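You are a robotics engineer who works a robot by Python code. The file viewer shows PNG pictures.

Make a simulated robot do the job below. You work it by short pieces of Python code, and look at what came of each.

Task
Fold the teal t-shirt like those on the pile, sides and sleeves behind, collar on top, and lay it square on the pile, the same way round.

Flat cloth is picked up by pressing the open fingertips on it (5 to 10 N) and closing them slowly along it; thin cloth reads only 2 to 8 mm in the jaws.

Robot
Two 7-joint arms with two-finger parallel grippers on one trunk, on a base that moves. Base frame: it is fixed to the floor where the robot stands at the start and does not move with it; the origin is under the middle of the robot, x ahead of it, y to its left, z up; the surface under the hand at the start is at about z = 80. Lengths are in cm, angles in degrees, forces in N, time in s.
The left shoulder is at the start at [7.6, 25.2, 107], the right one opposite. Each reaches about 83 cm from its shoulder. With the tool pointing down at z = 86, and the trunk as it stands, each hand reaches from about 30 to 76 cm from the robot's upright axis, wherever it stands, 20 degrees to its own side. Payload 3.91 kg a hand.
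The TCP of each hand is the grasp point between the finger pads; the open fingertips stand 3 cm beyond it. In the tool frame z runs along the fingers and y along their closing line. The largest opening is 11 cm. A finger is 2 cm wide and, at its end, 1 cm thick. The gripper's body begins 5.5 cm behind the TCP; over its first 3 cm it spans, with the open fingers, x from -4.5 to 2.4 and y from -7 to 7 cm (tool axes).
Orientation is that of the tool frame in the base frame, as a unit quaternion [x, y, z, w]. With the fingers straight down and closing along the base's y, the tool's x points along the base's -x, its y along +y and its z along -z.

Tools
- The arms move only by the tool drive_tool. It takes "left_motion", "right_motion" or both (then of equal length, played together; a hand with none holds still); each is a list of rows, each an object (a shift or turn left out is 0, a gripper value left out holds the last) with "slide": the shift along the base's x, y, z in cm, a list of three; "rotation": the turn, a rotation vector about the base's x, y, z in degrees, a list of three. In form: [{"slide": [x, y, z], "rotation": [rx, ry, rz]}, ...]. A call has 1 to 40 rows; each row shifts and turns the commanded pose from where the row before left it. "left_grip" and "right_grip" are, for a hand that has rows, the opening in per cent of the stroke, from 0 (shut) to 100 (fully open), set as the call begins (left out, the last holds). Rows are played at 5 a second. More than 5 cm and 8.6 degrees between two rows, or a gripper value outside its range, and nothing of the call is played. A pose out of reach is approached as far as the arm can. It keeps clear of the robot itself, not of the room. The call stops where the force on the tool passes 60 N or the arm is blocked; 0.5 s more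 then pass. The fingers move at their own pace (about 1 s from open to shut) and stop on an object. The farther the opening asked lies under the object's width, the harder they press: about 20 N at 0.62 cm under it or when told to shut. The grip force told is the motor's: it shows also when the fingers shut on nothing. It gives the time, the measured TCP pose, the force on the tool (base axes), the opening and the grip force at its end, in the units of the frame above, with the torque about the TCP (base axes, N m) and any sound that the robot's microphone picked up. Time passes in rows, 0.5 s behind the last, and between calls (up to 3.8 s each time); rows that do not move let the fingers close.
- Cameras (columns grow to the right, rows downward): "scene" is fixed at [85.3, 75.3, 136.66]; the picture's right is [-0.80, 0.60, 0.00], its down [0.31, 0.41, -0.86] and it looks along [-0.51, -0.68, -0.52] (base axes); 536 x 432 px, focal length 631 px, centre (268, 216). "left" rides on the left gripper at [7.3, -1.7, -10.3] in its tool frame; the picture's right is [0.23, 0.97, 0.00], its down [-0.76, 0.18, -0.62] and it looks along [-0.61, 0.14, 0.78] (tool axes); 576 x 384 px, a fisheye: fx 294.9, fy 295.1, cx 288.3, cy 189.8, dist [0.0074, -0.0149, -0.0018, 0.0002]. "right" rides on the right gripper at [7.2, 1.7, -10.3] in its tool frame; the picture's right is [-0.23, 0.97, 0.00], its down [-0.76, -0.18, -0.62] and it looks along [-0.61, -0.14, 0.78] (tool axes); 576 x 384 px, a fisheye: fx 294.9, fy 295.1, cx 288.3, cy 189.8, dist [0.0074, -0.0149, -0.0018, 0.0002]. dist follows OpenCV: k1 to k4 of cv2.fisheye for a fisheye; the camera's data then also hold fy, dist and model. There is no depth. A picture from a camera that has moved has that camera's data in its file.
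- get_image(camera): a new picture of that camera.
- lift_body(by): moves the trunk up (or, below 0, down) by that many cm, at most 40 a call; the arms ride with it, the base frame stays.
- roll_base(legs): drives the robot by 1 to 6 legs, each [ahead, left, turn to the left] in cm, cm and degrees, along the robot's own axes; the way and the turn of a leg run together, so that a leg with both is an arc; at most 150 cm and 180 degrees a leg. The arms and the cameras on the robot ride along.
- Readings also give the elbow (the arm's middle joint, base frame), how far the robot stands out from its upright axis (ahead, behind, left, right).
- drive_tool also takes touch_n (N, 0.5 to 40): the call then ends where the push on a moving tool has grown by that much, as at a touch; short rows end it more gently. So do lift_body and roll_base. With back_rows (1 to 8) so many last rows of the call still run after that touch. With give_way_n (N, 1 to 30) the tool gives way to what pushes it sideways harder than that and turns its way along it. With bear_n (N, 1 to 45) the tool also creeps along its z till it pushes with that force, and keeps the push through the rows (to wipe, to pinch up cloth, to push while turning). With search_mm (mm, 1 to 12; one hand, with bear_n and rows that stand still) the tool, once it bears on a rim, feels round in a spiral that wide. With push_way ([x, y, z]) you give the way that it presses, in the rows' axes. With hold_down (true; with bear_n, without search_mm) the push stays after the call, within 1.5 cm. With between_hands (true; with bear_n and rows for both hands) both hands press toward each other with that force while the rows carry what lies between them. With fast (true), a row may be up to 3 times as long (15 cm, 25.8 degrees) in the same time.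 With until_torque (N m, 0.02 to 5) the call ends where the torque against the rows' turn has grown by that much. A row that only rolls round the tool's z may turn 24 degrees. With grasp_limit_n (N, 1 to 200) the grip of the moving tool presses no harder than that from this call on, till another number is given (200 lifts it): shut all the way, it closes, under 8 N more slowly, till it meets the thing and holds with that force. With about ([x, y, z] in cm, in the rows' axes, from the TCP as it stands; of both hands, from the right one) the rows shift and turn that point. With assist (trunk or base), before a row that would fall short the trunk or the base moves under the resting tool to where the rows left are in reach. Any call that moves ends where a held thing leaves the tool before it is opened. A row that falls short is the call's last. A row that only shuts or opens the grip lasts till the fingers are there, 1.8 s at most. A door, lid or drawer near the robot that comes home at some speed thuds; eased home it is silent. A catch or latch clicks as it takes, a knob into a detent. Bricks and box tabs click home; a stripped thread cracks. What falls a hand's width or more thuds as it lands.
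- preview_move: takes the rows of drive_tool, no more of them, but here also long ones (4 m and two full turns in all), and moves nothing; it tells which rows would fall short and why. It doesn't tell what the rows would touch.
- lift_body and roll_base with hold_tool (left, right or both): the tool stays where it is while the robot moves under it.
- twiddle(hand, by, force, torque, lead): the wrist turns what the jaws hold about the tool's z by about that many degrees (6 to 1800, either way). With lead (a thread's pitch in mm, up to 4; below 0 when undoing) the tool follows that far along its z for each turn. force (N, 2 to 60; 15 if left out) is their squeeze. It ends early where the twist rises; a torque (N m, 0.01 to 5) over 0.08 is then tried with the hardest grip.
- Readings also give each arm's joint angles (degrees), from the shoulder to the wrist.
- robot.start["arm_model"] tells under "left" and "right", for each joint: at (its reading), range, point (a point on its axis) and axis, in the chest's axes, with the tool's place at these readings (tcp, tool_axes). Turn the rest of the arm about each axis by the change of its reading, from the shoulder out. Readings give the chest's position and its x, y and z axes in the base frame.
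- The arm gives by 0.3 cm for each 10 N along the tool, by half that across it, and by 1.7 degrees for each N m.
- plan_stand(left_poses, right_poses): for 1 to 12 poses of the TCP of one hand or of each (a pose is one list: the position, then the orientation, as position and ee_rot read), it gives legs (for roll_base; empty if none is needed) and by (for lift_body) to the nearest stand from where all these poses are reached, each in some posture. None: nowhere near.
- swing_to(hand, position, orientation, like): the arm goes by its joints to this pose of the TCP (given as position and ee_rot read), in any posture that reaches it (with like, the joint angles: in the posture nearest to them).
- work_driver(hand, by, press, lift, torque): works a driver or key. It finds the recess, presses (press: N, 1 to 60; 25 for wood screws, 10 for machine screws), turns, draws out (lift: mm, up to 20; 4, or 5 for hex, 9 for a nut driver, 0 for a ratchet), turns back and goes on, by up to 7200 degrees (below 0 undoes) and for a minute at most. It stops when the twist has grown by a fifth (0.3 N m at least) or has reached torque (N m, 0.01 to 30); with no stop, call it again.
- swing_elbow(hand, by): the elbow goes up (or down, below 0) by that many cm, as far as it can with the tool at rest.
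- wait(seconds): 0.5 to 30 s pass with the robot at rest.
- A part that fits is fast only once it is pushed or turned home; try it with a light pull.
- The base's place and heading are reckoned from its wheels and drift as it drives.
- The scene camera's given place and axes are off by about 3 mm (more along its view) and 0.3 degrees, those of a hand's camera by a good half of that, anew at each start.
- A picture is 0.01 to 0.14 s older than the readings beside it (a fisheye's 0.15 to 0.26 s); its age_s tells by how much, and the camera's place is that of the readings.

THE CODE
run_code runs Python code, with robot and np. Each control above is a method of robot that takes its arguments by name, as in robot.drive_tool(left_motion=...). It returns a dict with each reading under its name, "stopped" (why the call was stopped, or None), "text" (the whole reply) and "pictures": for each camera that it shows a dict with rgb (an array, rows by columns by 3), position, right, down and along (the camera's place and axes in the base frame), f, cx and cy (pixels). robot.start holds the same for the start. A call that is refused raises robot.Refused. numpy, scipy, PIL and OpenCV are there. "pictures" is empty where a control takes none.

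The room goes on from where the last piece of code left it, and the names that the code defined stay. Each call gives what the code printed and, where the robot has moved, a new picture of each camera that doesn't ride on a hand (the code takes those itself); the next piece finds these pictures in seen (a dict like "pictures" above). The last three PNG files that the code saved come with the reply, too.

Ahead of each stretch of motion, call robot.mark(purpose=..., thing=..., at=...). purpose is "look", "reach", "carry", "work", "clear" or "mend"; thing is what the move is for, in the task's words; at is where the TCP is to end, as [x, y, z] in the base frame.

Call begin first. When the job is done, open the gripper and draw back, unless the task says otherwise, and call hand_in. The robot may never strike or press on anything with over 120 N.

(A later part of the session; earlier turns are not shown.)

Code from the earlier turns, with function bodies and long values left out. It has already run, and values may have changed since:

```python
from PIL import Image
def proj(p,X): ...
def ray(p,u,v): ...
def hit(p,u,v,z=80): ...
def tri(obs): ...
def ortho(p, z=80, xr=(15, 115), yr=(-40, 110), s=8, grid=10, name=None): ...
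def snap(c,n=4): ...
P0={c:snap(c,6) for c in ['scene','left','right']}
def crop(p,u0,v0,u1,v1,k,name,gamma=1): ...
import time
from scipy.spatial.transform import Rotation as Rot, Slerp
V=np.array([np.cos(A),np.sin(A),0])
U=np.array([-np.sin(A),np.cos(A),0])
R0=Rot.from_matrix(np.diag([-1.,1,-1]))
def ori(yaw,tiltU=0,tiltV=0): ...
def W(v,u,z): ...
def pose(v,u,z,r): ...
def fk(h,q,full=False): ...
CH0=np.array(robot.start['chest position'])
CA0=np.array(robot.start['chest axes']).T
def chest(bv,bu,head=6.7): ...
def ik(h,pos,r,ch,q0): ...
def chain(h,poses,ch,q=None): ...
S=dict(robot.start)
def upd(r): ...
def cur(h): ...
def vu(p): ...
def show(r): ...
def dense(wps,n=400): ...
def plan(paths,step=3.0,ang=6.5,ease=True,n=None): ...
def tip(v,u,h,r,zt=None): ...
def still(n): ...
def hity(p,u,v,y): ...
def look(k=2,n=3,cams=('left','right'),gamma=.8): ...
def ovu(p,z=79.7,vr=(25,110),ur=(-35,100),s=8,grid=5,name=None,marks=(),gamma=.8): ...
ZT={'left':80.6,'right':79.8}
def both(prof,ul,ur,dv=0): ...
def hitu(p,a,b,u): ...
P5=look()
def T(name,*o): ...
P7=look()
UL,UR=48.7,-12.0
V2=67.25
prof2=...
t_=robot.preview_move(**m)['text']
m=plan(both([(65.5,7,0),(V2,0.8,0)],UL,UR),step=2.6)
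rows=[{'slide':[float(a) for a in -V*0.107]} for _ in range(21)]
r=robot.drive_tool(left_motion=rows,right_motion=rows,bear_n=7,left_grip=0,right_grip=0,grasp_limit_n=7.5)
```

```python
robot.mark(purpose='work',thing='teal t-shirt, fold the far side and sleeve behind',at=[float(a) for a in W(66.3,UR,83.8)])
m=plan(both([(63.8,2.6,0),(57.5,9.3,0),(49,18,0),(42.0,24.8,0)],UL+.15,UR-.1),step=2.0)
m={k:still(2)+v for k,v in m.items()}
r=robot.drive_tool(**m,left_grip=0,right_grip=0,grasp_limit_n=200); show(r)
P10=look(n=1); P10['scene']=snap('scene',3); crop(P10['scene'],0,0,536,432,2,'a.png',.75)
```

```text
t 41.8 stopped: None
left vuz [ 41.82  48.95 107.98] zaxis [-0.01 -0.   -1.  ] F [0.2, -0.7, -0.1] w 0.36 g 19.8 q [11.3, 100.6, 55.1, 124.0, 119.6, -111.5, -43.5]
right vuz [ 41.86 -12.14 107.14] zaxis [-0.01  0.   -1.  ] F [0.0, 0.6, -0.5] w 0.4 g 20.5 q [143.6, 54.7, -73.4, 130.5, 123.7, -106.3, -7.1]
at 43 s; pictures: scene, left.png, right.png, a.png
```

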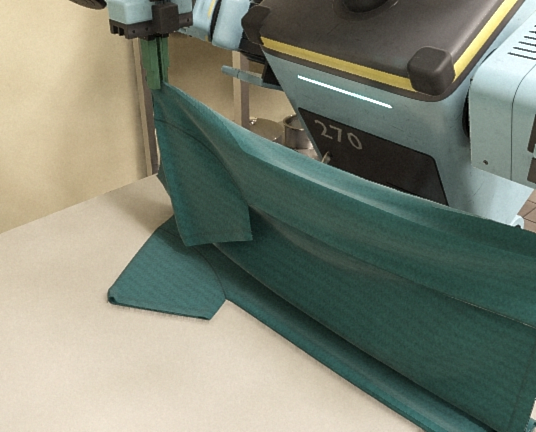

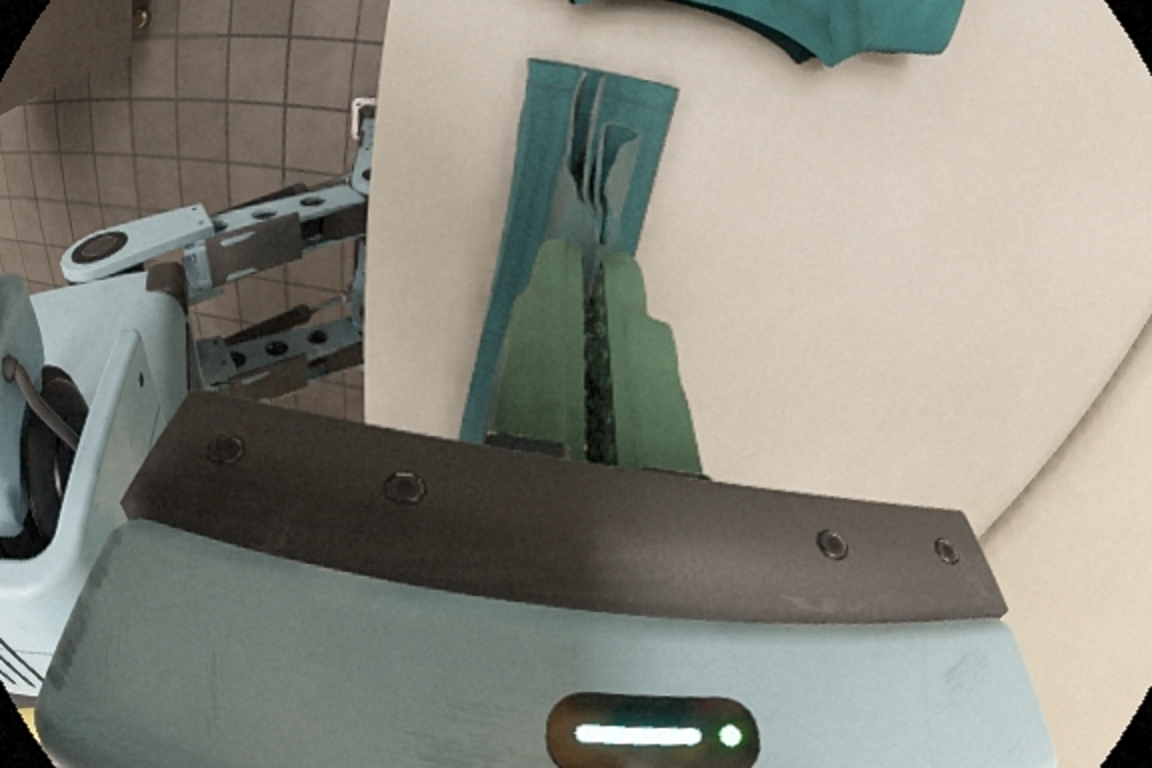

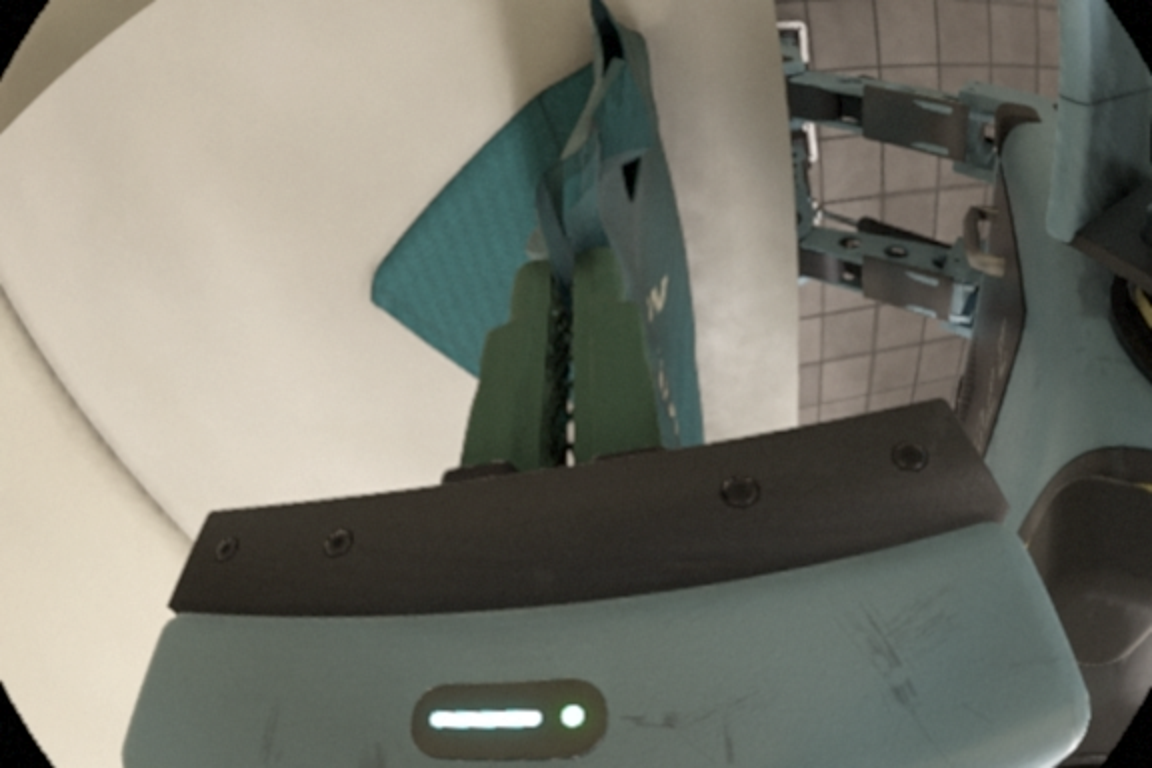

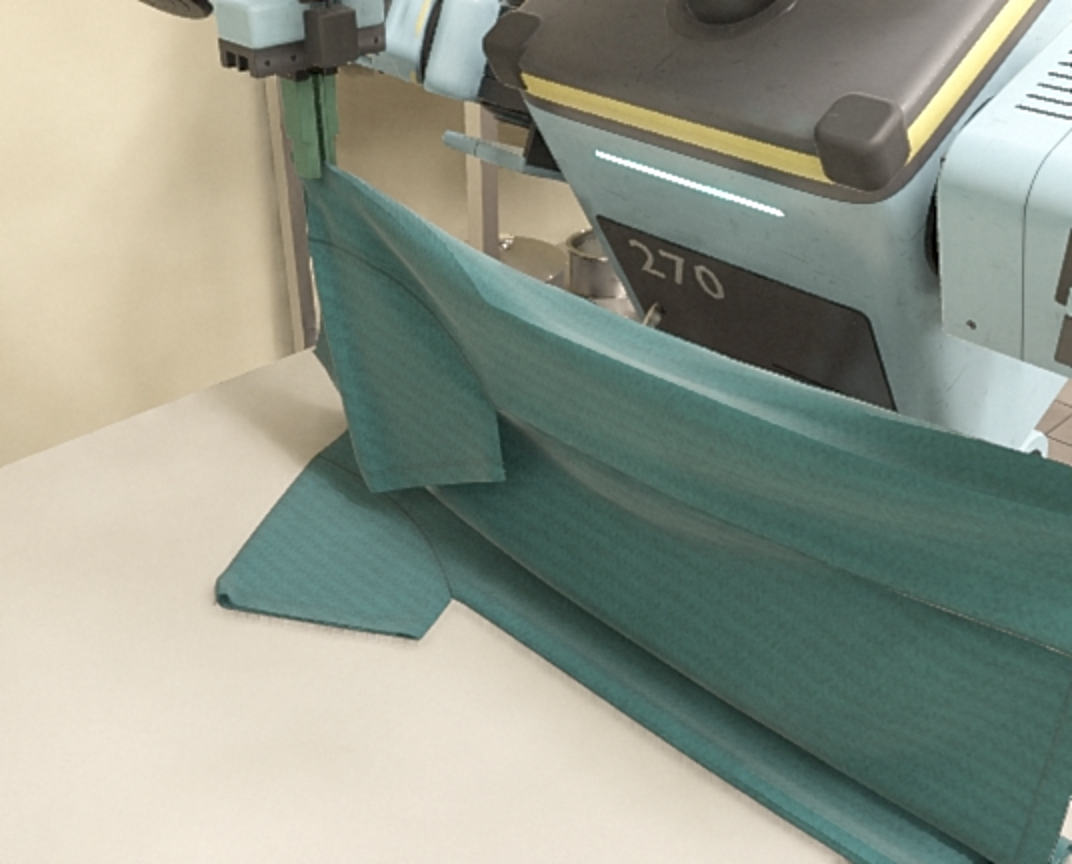

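```python
sc=P10['scene']
for u_ in (-3,-2,-1): print('tip',hitu(sc,371/2,491/2,u_))
print('low corner',hitu(sc,505/2,481/2,11),'armpit',hitu(sc,497/2,410/2,9.6))
print('first sleeve',vu(hit(sc,217/2,598/2,80.2)),vu(hit(sc,420/2,638/2,80.2)),vu(hit(sc,453/2,598/2,80.2)),vu(hit(sc,845/2,862/2,80.2)))
def hitv(p,a,b,v):
    d=ray(p,a,b);o=np.array(p['position']);return vu(o+d*(v-o@V)/(d@V))
for a,b in [(345,172),(450,250),(560,290),(700,345),(850,400),(1000,445),(1070,465)]: print('ridge',hitv(sc,a/2,b/2,41.5))
for a,b in [(600,470),(750,535),(900,595),(1065,652)]: print('side edge',hitv(sc,a/2,b/2,43.5))
print('hem flap edge',hitu(P10['left'],635/2,132/2,51.2),'first flap',vu(hit(P10['left'],679/2,89/2,80.7)),vu(hit(P10['left'],529/2,58/2,81.2)))
crop(P10['left'],230,10,370,160,7,'a.png',.6)
crop(P10['right'],220,0,380,200,5,'b.png',.6)
T('pile top neckF',(P10['left'],830,66),(P5['left'],967,132),(P0['left'],834,274))
T('pile top shF',(P10['left'],945,52),(P5['left'],1050,97),(P0['left'],860,362))
```

```text
tip [46.43 -3.   81.99]
tip [47.13 -2.   82.79]
tip [47.82 -1.   83.6 ]
low corner [45.02 11.   88.94] armpit [44.39  9.6  93.74]
first sleeve [61.12 -1.86 80.2 ] [53.43 11.46 80.2 ] [49.    9.72 80.2 ] [48.39 42.35 80.2 ]
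ridge [ 41.5  -10.12 104.72]
ridge [ 41.5    1.76 102.13]
ridge [ 41.5   12.62 102.71]
ridge [ 41.5   24.18 103.07]
ridge [ 41.5   34.41 103.62]
ridge [ 41.5   42.84 104.59]
ridge [ 41.5   46.28 105.04]
side edge [43.5  18.44 92.64]
side edge [43.5  30.42 93.77]
side edge [43.5  40.2  94.99]
side edge [43.5  48.97 96.59]
hem flap edge [43.34 51.2  96.7 ] first flap [47.61 51.02 80.7 ] [38.13 50.78 81.2 ]
pile top neckF [54.78 55.96 84.61] [0.17 0.16 0.17]
pile top shF [60.78 59.83 85.98] [0.24 0.12 0.24]
at 43 s; pictures: a.png, b.png
```

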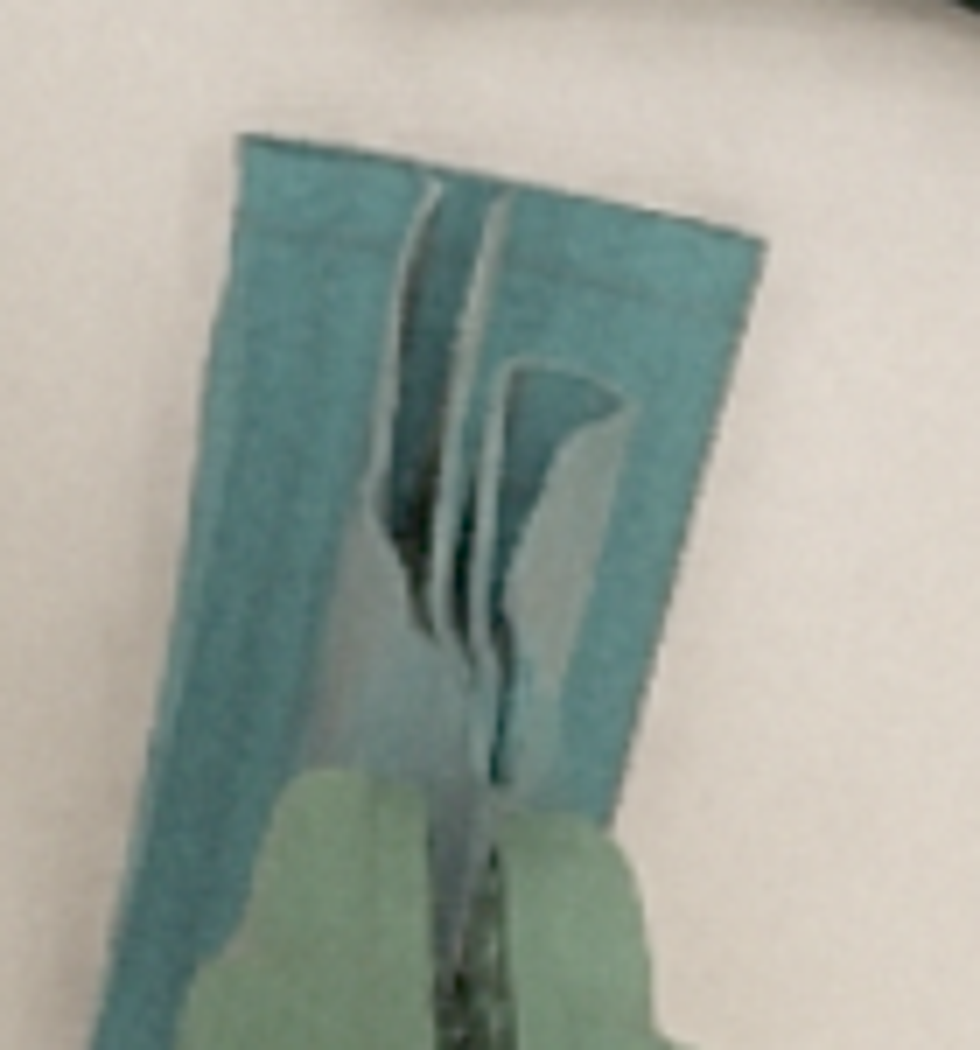

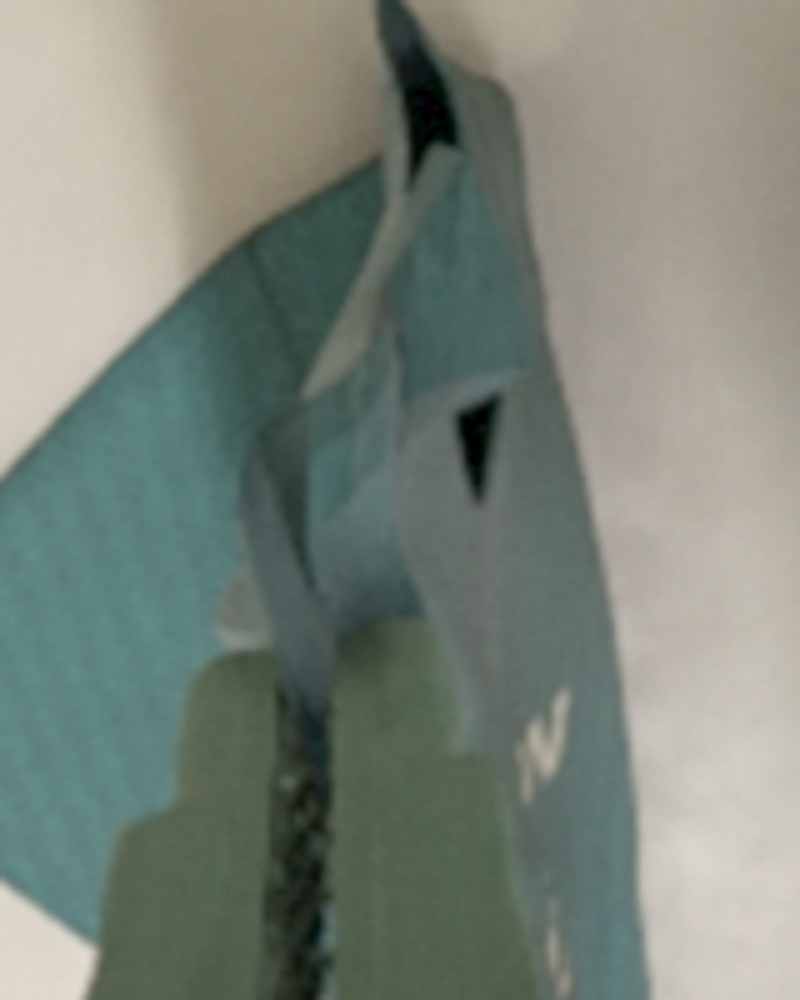

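```python
def sl(vec,n): return [{'slide':[float(a) for a in np.array(vec)/n]} for _ in range(n)]
r=robot.drive_tool(left_motion=sl(U*.5,3),right_motion=sl(-U*.5,3)); show(r)
P11=look(n=1); P11['scene']=snap('scene',3); crop(P11['scene'],0,0,536,432,2,'a.png',.75)
```

```text
t 43.9 stopped: None
left vuz [ 41.83  49.39 107.96] zaxis [-0.01 -0.   -1.  ] F [-0.2, -0.7, -0.5] w 0.36 g 20.2 q [11.4, 100.0, 55.0, 123.6, 119.1, -112.1, -44.2]
right vuz [ 41.91 -12.64 107.21] zaxis [-0.01  0.   -1.  ] F [-0.3, 0.9, -0.6] w 0.4 g 20.5 q [143.5, 55.7, -73.2, 130.5, 123.6, -106.7, -7.9]
at 45 s; pictures: scene, left.png, right.png, a.png
```

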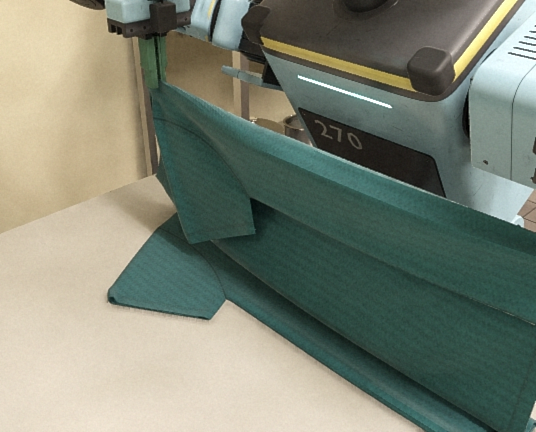

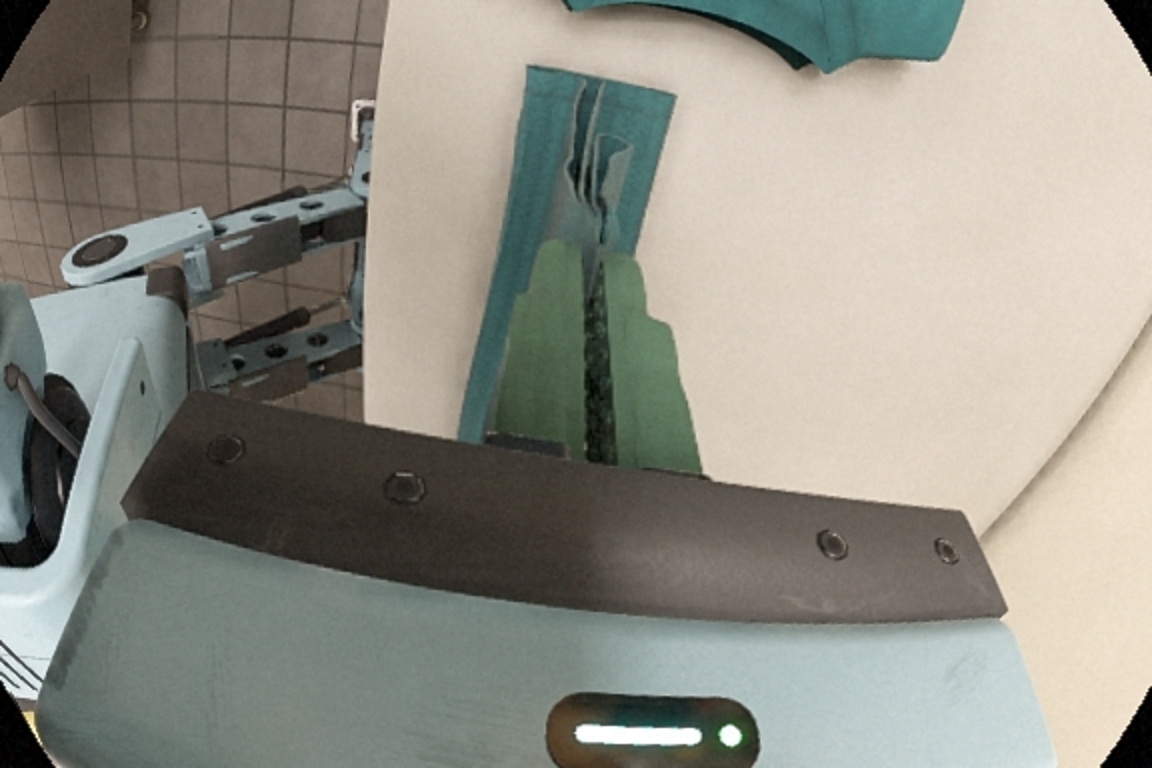

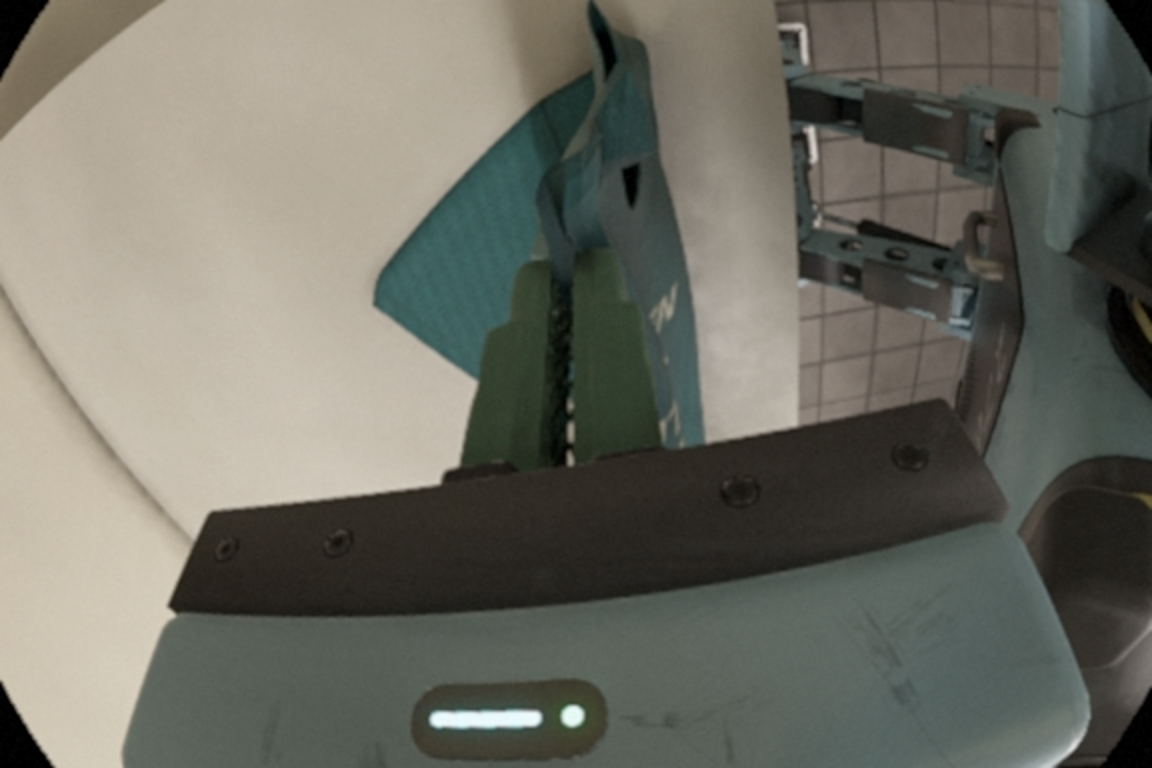

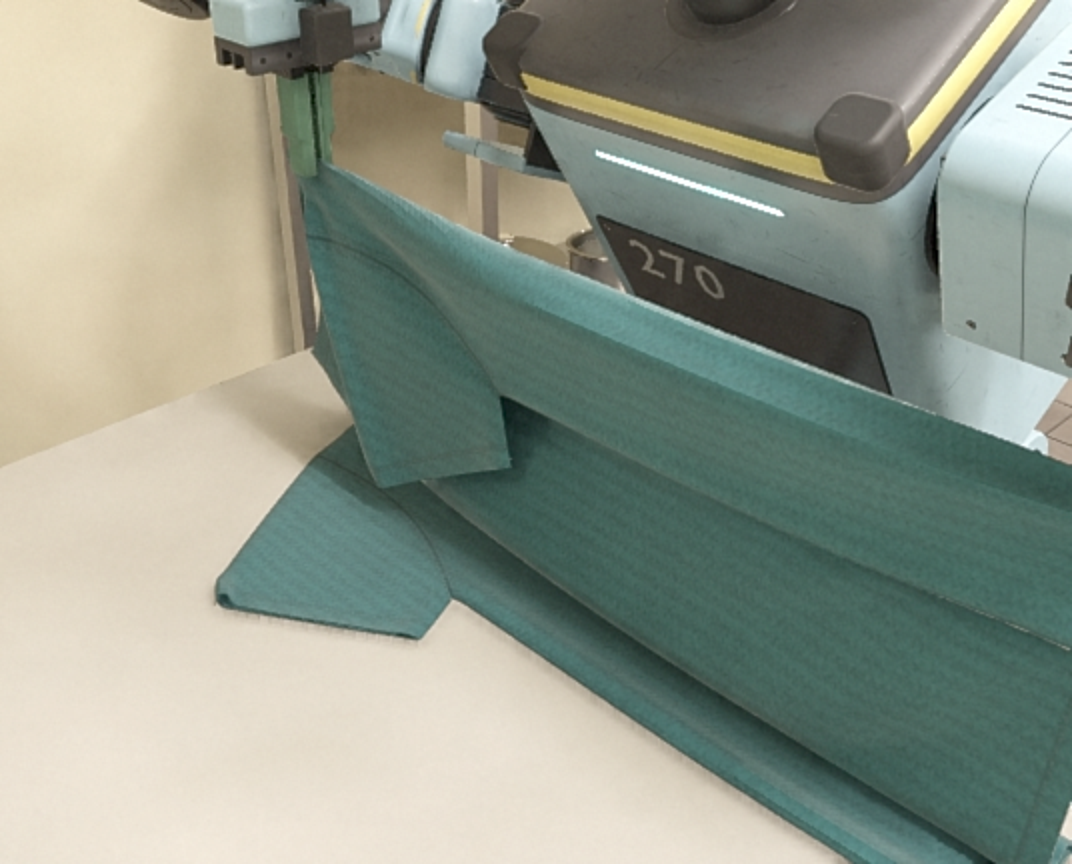

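```python
T('tip before',(P10['scene'],371,491),(P10['right'],533,246))
ULt,URt=49.45,-12.7
m=plan(both([(42.2,22.6,0),(46.3,20.3,5),(51.8,15.5,12)],ULt,URt),step=1.4)
r=robot.drive_tool(**m); show(r)
P12=look(n=1); P12['scene']=snap('scene',3); crop(P12['scene'],0,0,536,432,2,'a.png',.75)
```

```text
tip before [46.51 -3.21 81.88] [0.18 0.18]
t 47.6 stopped: None
left vuz [51.23 49.5  99.  ] zaxis [ 0.21  0.02 -0.98] F [0.2, -0.9, -0.5] w 0.34 g 20.3 q [0.1, 101.6, 46.3, 123.0, 98.3, -87.1, -49.0]
right vuz [ 51.22 -12.71  98.16] zaxis [ 0.21  0.02 -0.98] F [-0.3, 1.0, -0.3] w 0.4 g 19.9 q [131.4, 56.0, -81.1, 129.6, 93.4, -96.4, -16.4]
at 48 s; pictures: scene, left.png, right.png, a.png
```

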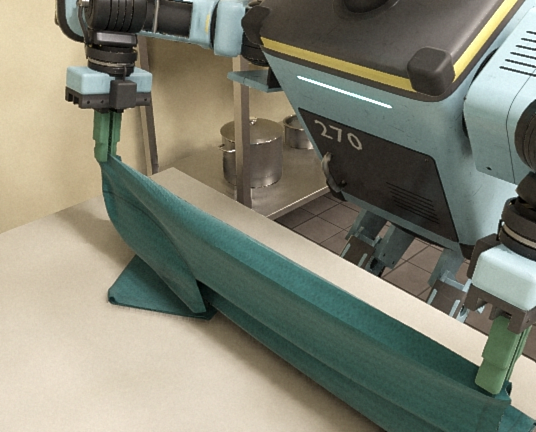

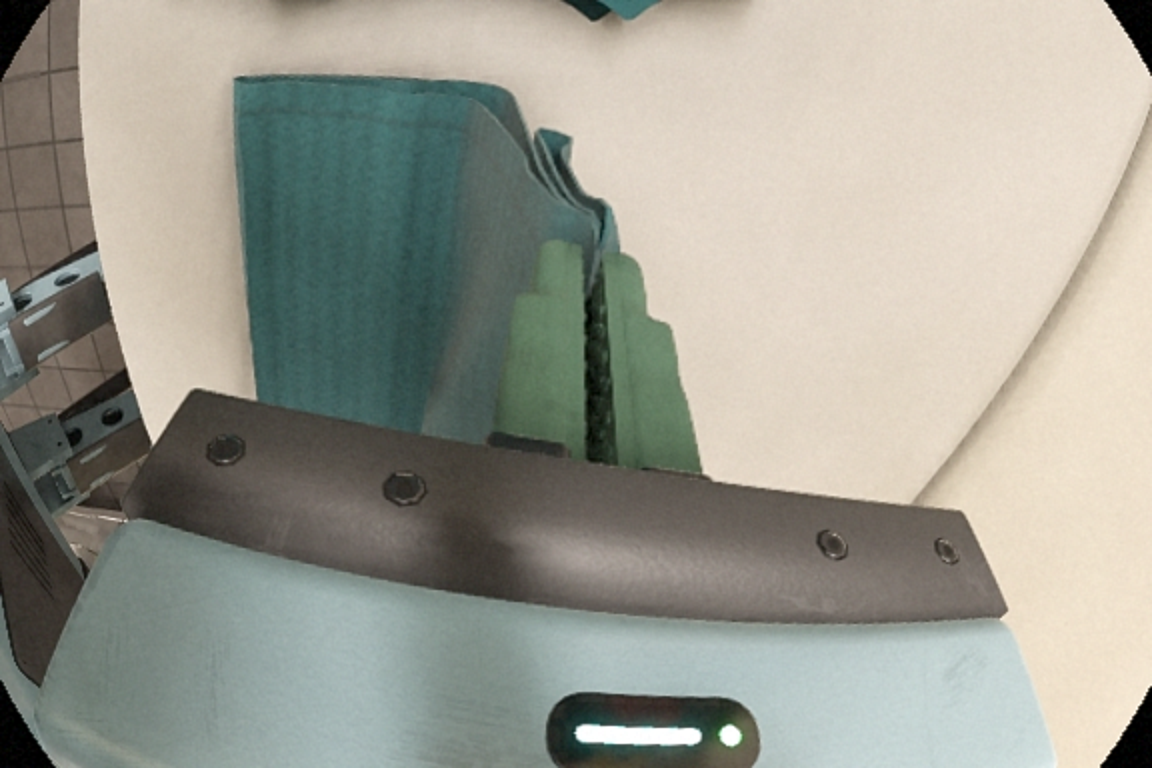

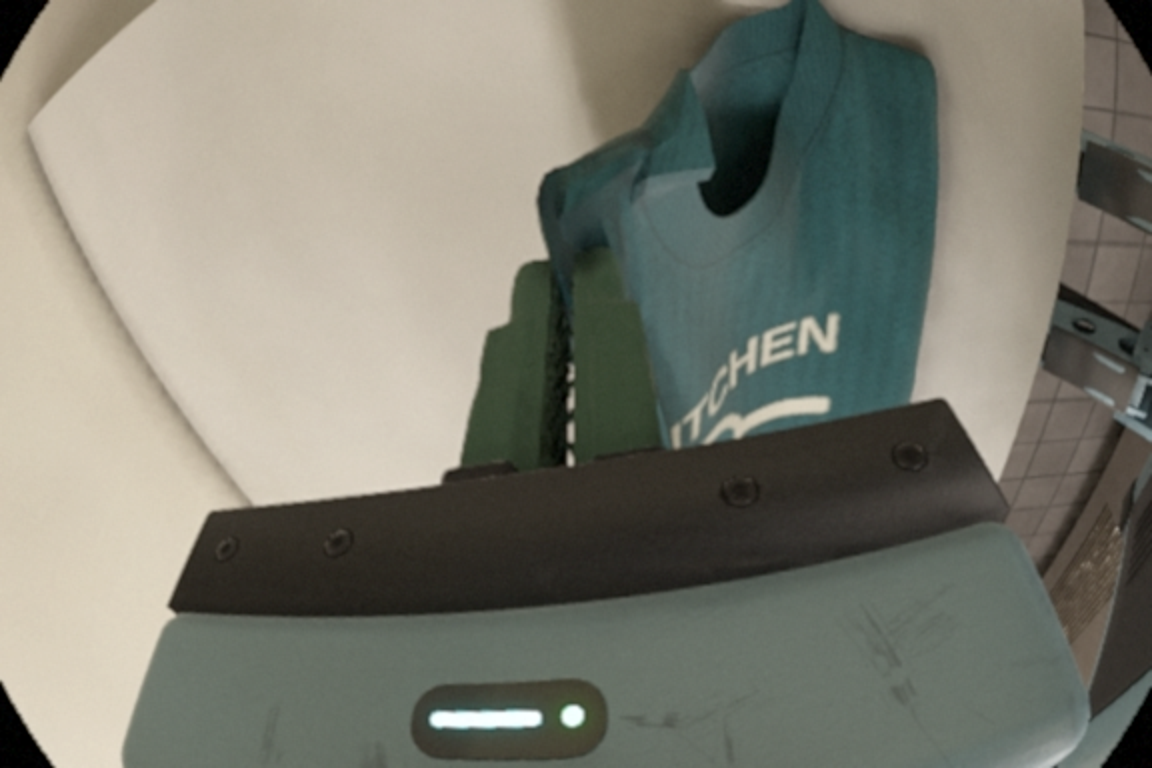

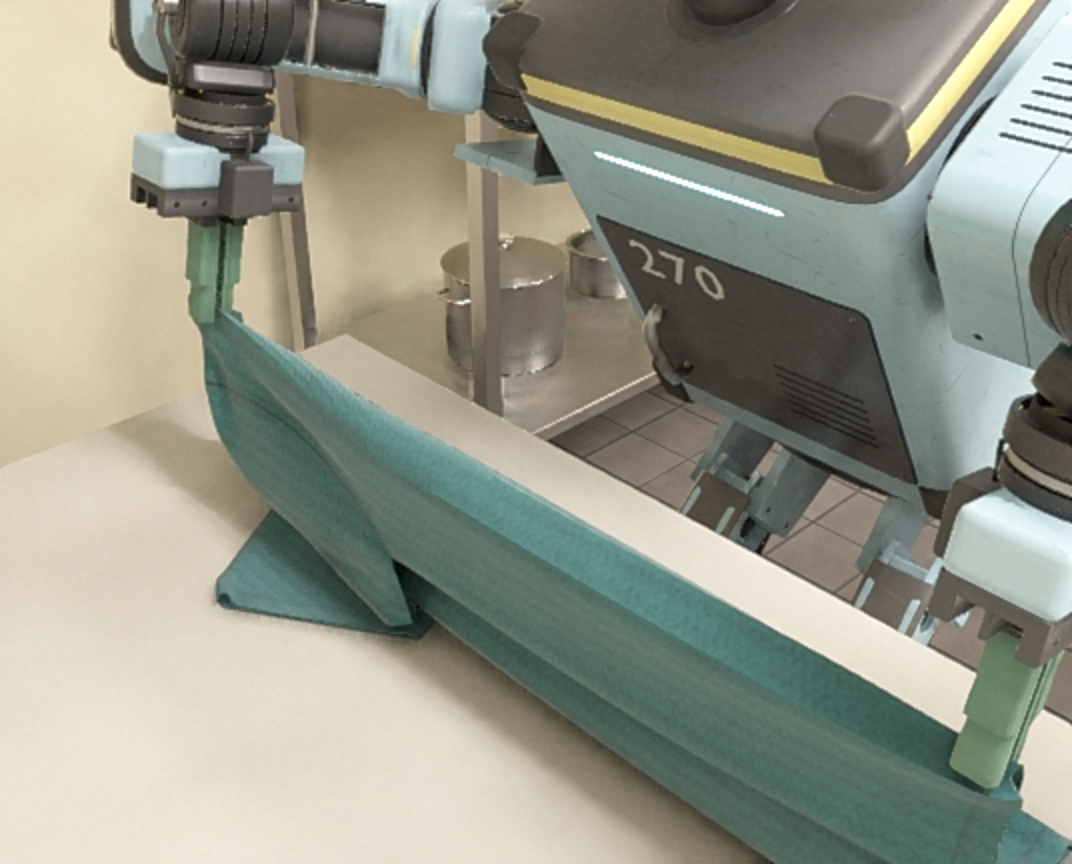

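```python
def both2(prof):
    return {'left':[cur('left')]+[tip(v,UL+e,h,ori(-90,-t),ZT['left']) for v,h,t,e in prof],'right':[cur('right')]+[tip(v,UR-e,h,ori(90,-t),ZT['right']) for v,h,t,e in prof]}
prof=[(54,12.3,-2,.7),(56.6,9.2,-15,.7),(60.6,5.5,-22,.6),(63.7,2.8,-24,.4),(65,1.3,-24,.2)]
m=plan(both2(prof+[(66.8,3.5,-20,.2),(67,8,-10,.2)]),step=1.5,ang=5); print(robot.preview_move(**m)['text'])
sc=P12['scene']
print('low corner',hitu(sc,405/2,626/2,11),'armpit',hitu(sc,395/2,560/2,9.6))
print('hem flap edge',hitu(P12['left'],572/2,135/2,51.2),hitu(P12['left'],538/2,130/2,51.2),'belly',hitu(P12['left'],510/2,92/2,51.2))
```

```text
every row is in reach
low corner [54.28 11.   81.47] armpit [53.71  9.6  85.94]
hem flap edge [52.84 51.2  88.25] [51.57 51.2  88.3 ] belly [51.16 51.2  82.44]
at 48 s; pictures: scene
```

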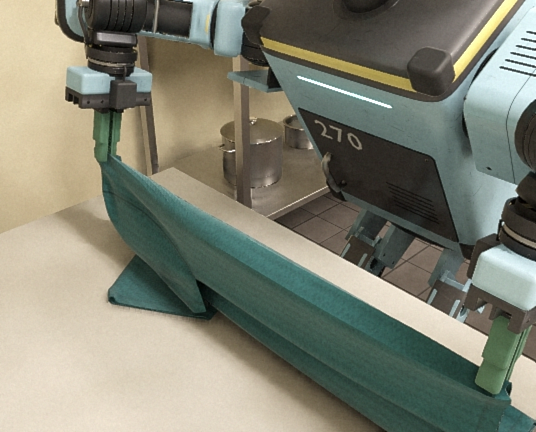

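```python
m=plan(both2(prof),step=1.4,ang=4.5)
r=robot.drive_tool(**m); show(r)
P13=look(n=1); P13['scene']=snap('scene',3); crop(P13['scene'],0,0,536,432,2,'a.png',.75)
```

```text
t 51.8 stopped: None
left vuz [66.24 48.83 84.71] zaxis [-0.4  -0.04 -0.92] F [0.2, 0.5, 0.2] w 0.34 g 19.7 q [-45.5, 146.0, 48.3, 55.1, 124.4, -92.8, -79.3]
right vuz [ 66.18 -12.2   83.88] zaxis [-0.4  -0.04 -0.92] F [-0.7, 0.2, 0.1] w 0.4 g 20.4 q [116.1, 26.6, -90.2, 61.5, 100.8, -104.6, -53.9]
at 52 s; pictures: scene, left.png, right.png, a.png
```

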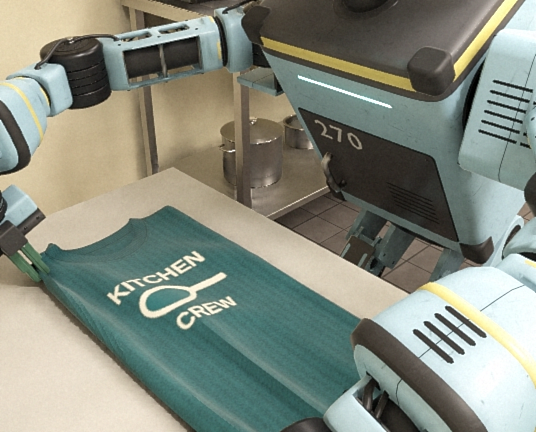

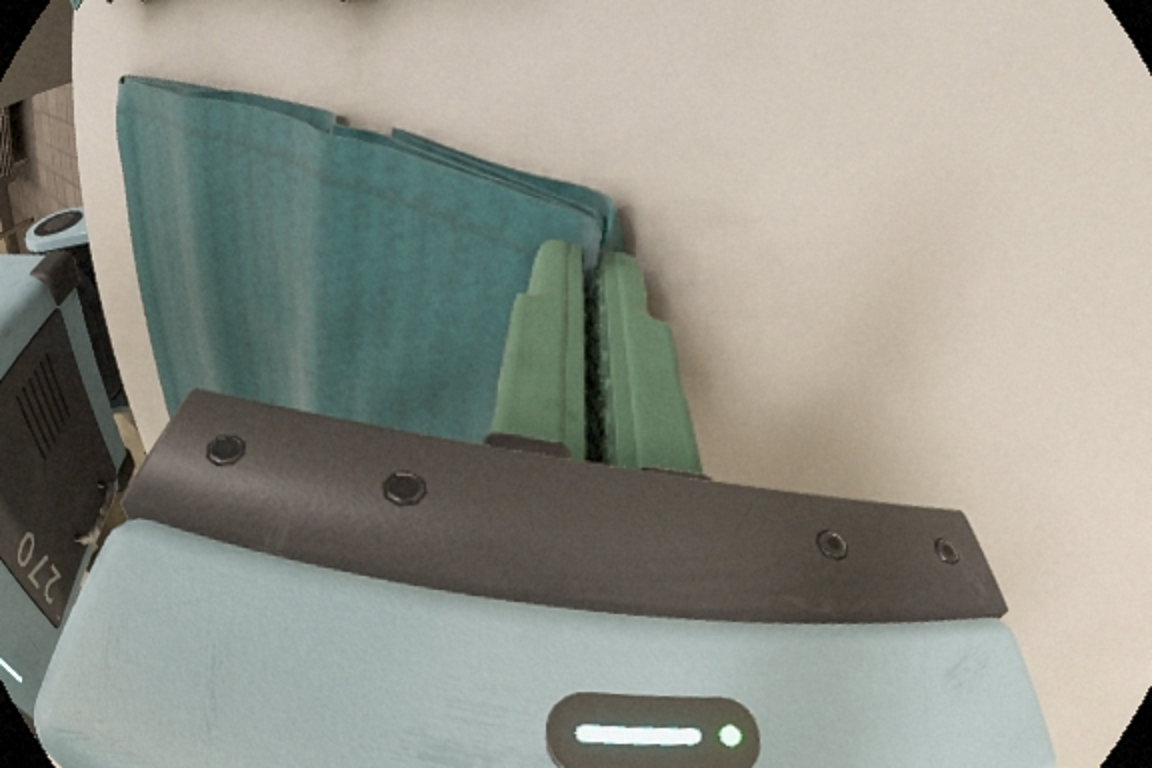

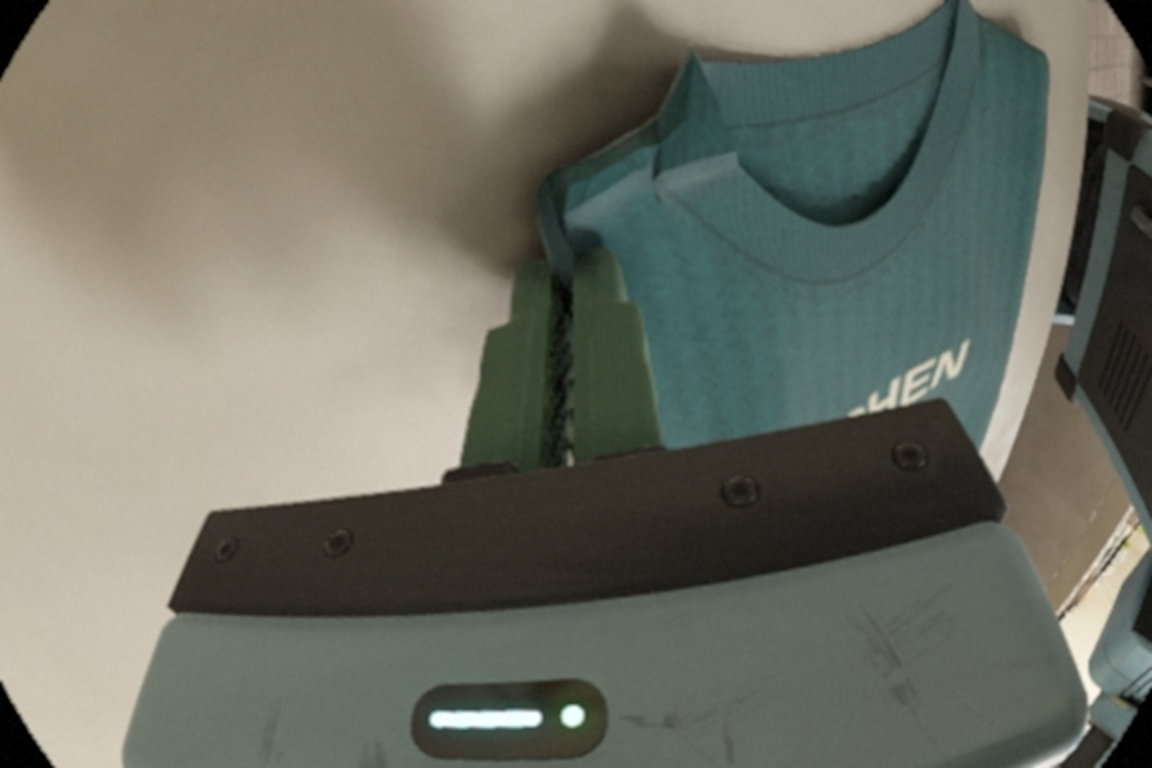

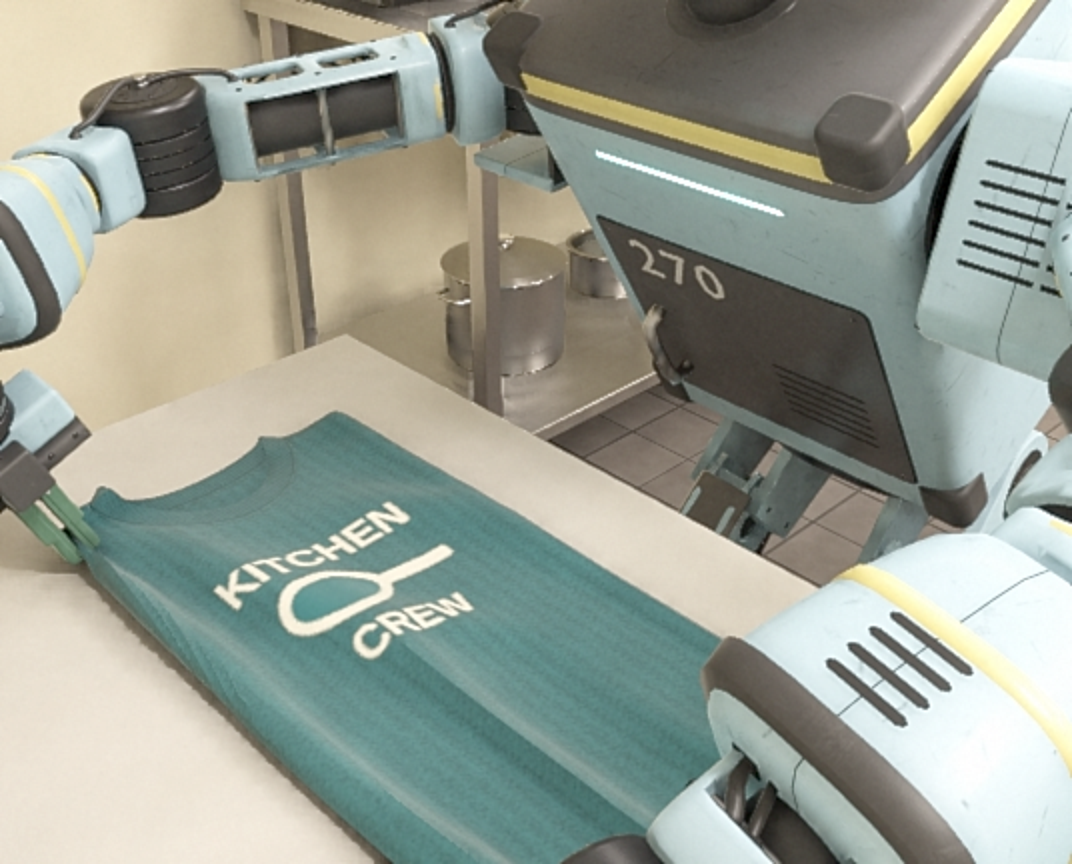

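```python
print(S['chest position'],S['robot x, y, heading'])
bx,by_,hd=S['robot x, y, heading']; Rb=Rot.from_euler('z',hd,degrees=True)
def probe(el,d,h='right'):
    dirn=np.array([np.cos(np.radians(el)),0,np.sin(np.radians(el))])
    p=np.array([7.4,-25.2,107])+dirn*d
    r=Rb*Rot.from_euler('y',-90-el,degrees=True)*R0
    pw=Rb.apply(p)+np.array([bx,by_,0])
    o=robot.plan_stand(right_poses=[list(map(float,pw))+list(map(float,r.as_quat()))])
    return o.get('legs'),o.get('by')
t0=time.time()
for el in [0,30,60,85]:
    print(el,[(d,probe(el,d)) for d in range(80,104,2)])
print(time.time()-t0)
```

```text
[13.14, 11.65, 108.09] [7.02, 10.85, 6.6]
0 [(80, ([[15.0, 0.0, 0.0]], 0.0)), (82, ([[15.0, 0.0, 0.0]], 0.0)), (84, ([[15.0, 0.0, 0.0]], 0.0)), (86, ([[15.0, 0.0, 0.0]], 0.0)), (88, ([[7.5, 0.0, 0.0], [0.0, 0.0, 30.0]], 0.0)), (90, ([[7.5, -7.5, 0.0], [0.0, 0.0, 30.0]], 0.0)), (92, ([[15.0, 0.0, 0.0], [0.0, 0.0, 30.0]], 10.0)), (94, ([[15.0, 0.0, 0.0], [0.0, 0.0, 30.0]], 10.0)), (96, ([[15.0, 0.0, 0.0], [0.0, 0.0, 30.0]], 10.0)), (98, ([[15.0, 0.0, 0.0], [0.0, 0.0, 30.0]], 10.0)), (100, ([[15.0, 0.0, 0.0], [0.0, 0.0, 30.0]], 10.0)), (102, ([[15.0, 0.0, 0.0], [0.0, 0.0, 30.0]], 10.0))]
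30 [(80, ([[7.5, 0.0, 0.0]], 10.0)), (82, ([[15.0, 0.0, 0.0]], 0.0)), (84, ([[15.0, 0.0, 0.0]], 10.0)), (86, ([[15.0, 0.0, 0.0]], 10.0)), (88, ([[15.0, 0.0, 0.0]], 10.0)), (90, ([[15.0, 0.0, 0.0], [0.0, 0.0, 15.0]], 10.0)), (92, ([[15.0, 0.0, 0.0], [0.0, 0.0, 15.0]], 10.0)), (94, ([[15.0, 0.0, 0.0], [0.0, 0.0, 30.0]], 10.0)), (96, ([[15.0, 0.0, 0.0], [0.0, 0.0, 30.0]], 10.0)), (98, ([[15.0, 0.0, 0.0], [0.0, 0.0, 30.0]], 10.0)), (100, ([[15.0, 0.0, 0.0], [0.0, 0.0, 30.0]], 10.0)), (102, ([[15.0, 0.0, 0.0], [0.0, 0.0, 30.0]], 10.0))]
60 [(80, ([[7.5, 0.0, 0.0]], 10.0)), (82, ([[7.5, 0.0, 0.0]], 10.0)), (84, ([[15.0, 0.0, 0.0]], 10.0)), (86, ([[15.0, 0.0, 0.0]], 10.0)), (88, ([[15.0, 0.0, 0.0], [0.0, 0.0, 15.0]], 10.0)), (90, ([[15.0, 0.0, 0.0], [0.0, 0.0, 15.0]], 10.0)), (92, ([[15.0, 0.0, 0.0], [0.0, 0.0, 15.0]], 10.0)), (94, ([[15.0, 0.0, 0.0], [0.0, 0.0, 30.0]], 10.0)), (96, ([[15.0, 0.0, 0.0], [0.0, 0.0, 30.0]], 10.0)), (98, ([[15.0, 0.0, 0.0], [0.0, 0.0, 30.0]], 10.0)), (100, (None, None)), (102, (None, None))]
85 [(80, ([], 10.0)), (82, ([], 10.0)), (84, ([], 10.0)), (86, ([], 10.0)), (88, ([], 10.0)), (90, (None, None)), (92, (None, None)), (94, (None, None)), (96, (None, None)), (98, (None, None)), (100, (None, None)), (102, (None, None))]
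8.827613830566406
at 52 s; pictures: scene
```

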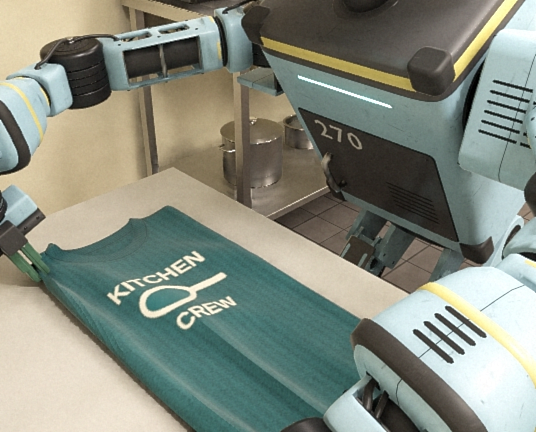

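```python
res={}
for el in [20,35,50,65,80,95,110,125]:
    out=[(d,probe(el,d)) for d in np.arange(70,96,1.0)]
    a=[d for d,(l,b) in out if l==[] and b==0]; b_=[d for d,(l,b) in out if l==[] and b not in (0,None)]
    res[el]=(max(a) if a else None,max(b_) if b_ else None); print(el,res[el],set(b for d,(l,b) in out))
```

```text
20 (np.float64(71.0), None) {0.0, 10.0}
35 (np.float64(71.0), np.float64(74.0)) {0.0, 10.0}
50 (np.float64(71.0), np.float64(77.0)) {0.0, 10.0}
65 (np.float64(71.0), np.float64(79.0)) {0.0, 10.0}
80 (np.float64(71.0), np.float64(81.0)) {0.0, 10.0, None}
95 (np.float64(70.0), np.float64(83.0)) {0.0, 10.0, None}
110 (np.float64(70.0), np.float64(81.0)) {0.0, 10.0, None}
125 (np.float64(70.0), np.float64(80.0)) {0.0, 10.0}
at 52 s; pictures: scene
```

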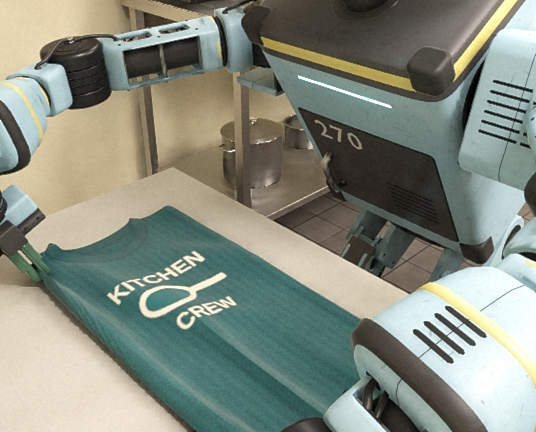

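```python
a=ovu(P5['right'],z=0,vr=(-80,100),ur=(-40,320),s=2.5,grid=20,gamma=.6)
b=ovu(P0['left'],z=0,vr=(-80,160),ur=(-40,320),s=2.5,grid=20,gamma=.6)
Image.fromarray(np.vstack([a,b])).save('a.png')
crop(P0['left'],470,130,576,330,5,'b.png',.6)
def chest2(bv,bu,head=6.7,lift=0):
    Rz=Rot.from_euler('z',head,degrees=True).as_matrix()
    return W(bv,bu,0)+Rz@(CH0-np.array([.26,-.18,0])+np.array([-.35,0,1.05])*lift),Rz@Rot.from_euler('y',-0.7*lift,degrees=True).as_matrix()@CA0
def tp(v,u,z,tv,yaw=0):
    r=ori(yaw,0,-tv); return W(v,u,z)-r.apply([0,0,3.]),r   # tv>0: fingers point to -u
print(tp(0,0,0,30)[1].apply([0,0,1]))
def run(h,seq,q):
    for (v,u,z,tv,ch) in seq:
        p,r=tp(v,u,z,tv); q,e,el=ik(h,p,r,ch,q); print(h,(v,u,z,tv),np.round(q),'err %.2f'%e,'elbow',np.round(vu(el)))
    return q
c1=chest2(8.2,10); c2=chest2(8.2,10,lift=16); c3=chest2(8.2,80,lift=16)
qL=np.array([125,30,-95,80,95,-85,30.]); qR=np.array(S['right_joint angles'])
run('left',[(64.2,18,88,0,c1),(64.2,18,80.3,0,c1),(62,8,93,20,c1),(58.5,-4,105,40,c1),(58.5,-4,121,40,c2),(58.3,55,121,55,c3),(57.8,72,104,40,c3),(57,88.7,88,20,c3)],qL)
run('right',[(42.5,18,88,0,c1),(42.5,18,80.3,0,c1),(40.3,8,93,0,c1),(36.8,-4,105,0,c1),(36.8,-4,121,0,c2),(36.6,55,121,10,c3),(36,72,104,15,c3),(35.3,88.7,88,20,c3)],qR)
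```

```text
[ 0.06 -0.5  -0.87]
left (64.2, 18, 88, 0) [129.  20. -95.  83.  97. -88.  63.] err 0.00 elbow [ 48.  44. 111.]
left (64.2, 18, 80.3, 0) [122.  20. -99.  83.  92. -81.  63.] err 0.00 elbow [ 48.  44. 107.]
left (62, 8, 93, 20) [127.  18. -86.  86. 102. -78.  68.] err 0.00 elbow [ 48.  43. 110.]
left (58.5, -4, 105, 40) [130.   9. -75.  83. 106. -68.  75.] err 0.00 elbow [ 48.  38. 113.]
left (58.5, -4, 121, 40) [119.   5. -77.  69. 110. -69.  64.] err 0.00 elbow [ 43.  36. 130.]
left (58.3, 55, 121, 55) [113.  -7. -74.  58. 109. -55.  59.] err 0.00 elbow [ 43.  99. 126.]
left (57.8, 72, 104, 40) [104.  18. -86.  84. 102. -56.  60.] err 0.00 elbow [ 42. 113. 120.]
left (57, 88.7, 88, 20) [ 98.  31. -99.  88.  91. -58.  54.] err 0.00 elbow [ 39. 120. 117.]
right (42.5, 18, 88, 0) [123.   0. -86. 107.  93. -94. 107.] err 0.00 elbow [ 49. -12. 108.]
right (42.5, 18, 80.3, 0) [117.   0. -94. 107.  84. -88. 107.] err 0.00 elbow [ 49. -12. 104.]
right (40.3, 8, 93, 0) [128.  16. -80. 125. 102. -96. 110.] err 0.00 elbow [ 48. -22. 111.]
right (36.8, -4, 105, 0) [ 139.   36.  -62.  133.  127. -106.  106.] err 0.00 elbow [ 42. -33. 117.]
right (36.8, -4, 121, 0) [ 127.   38.  -69.  126.  120. -106.   95.] err 0.00 elbow [ 37. -33. 133.]
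right (36.6, 55, 121, 10) [ 138.   54.  -81.  130.  121. -112.   81.] err 0.00 elbow [ 29.  30. 135.]
right (36, 72, 104, 15) [120.  18. -96. 126. 100. -97. 107.] err 0.00 elbow [ 42.  48. 129.]
right (35.3, 88.7, 88, 20) [ 102.  -17. -110.   86.   88.  -91.  105.] err 0.00 elbow [ 41.  67. 119.]
at 52 s; pictures: a.png, b.png
```

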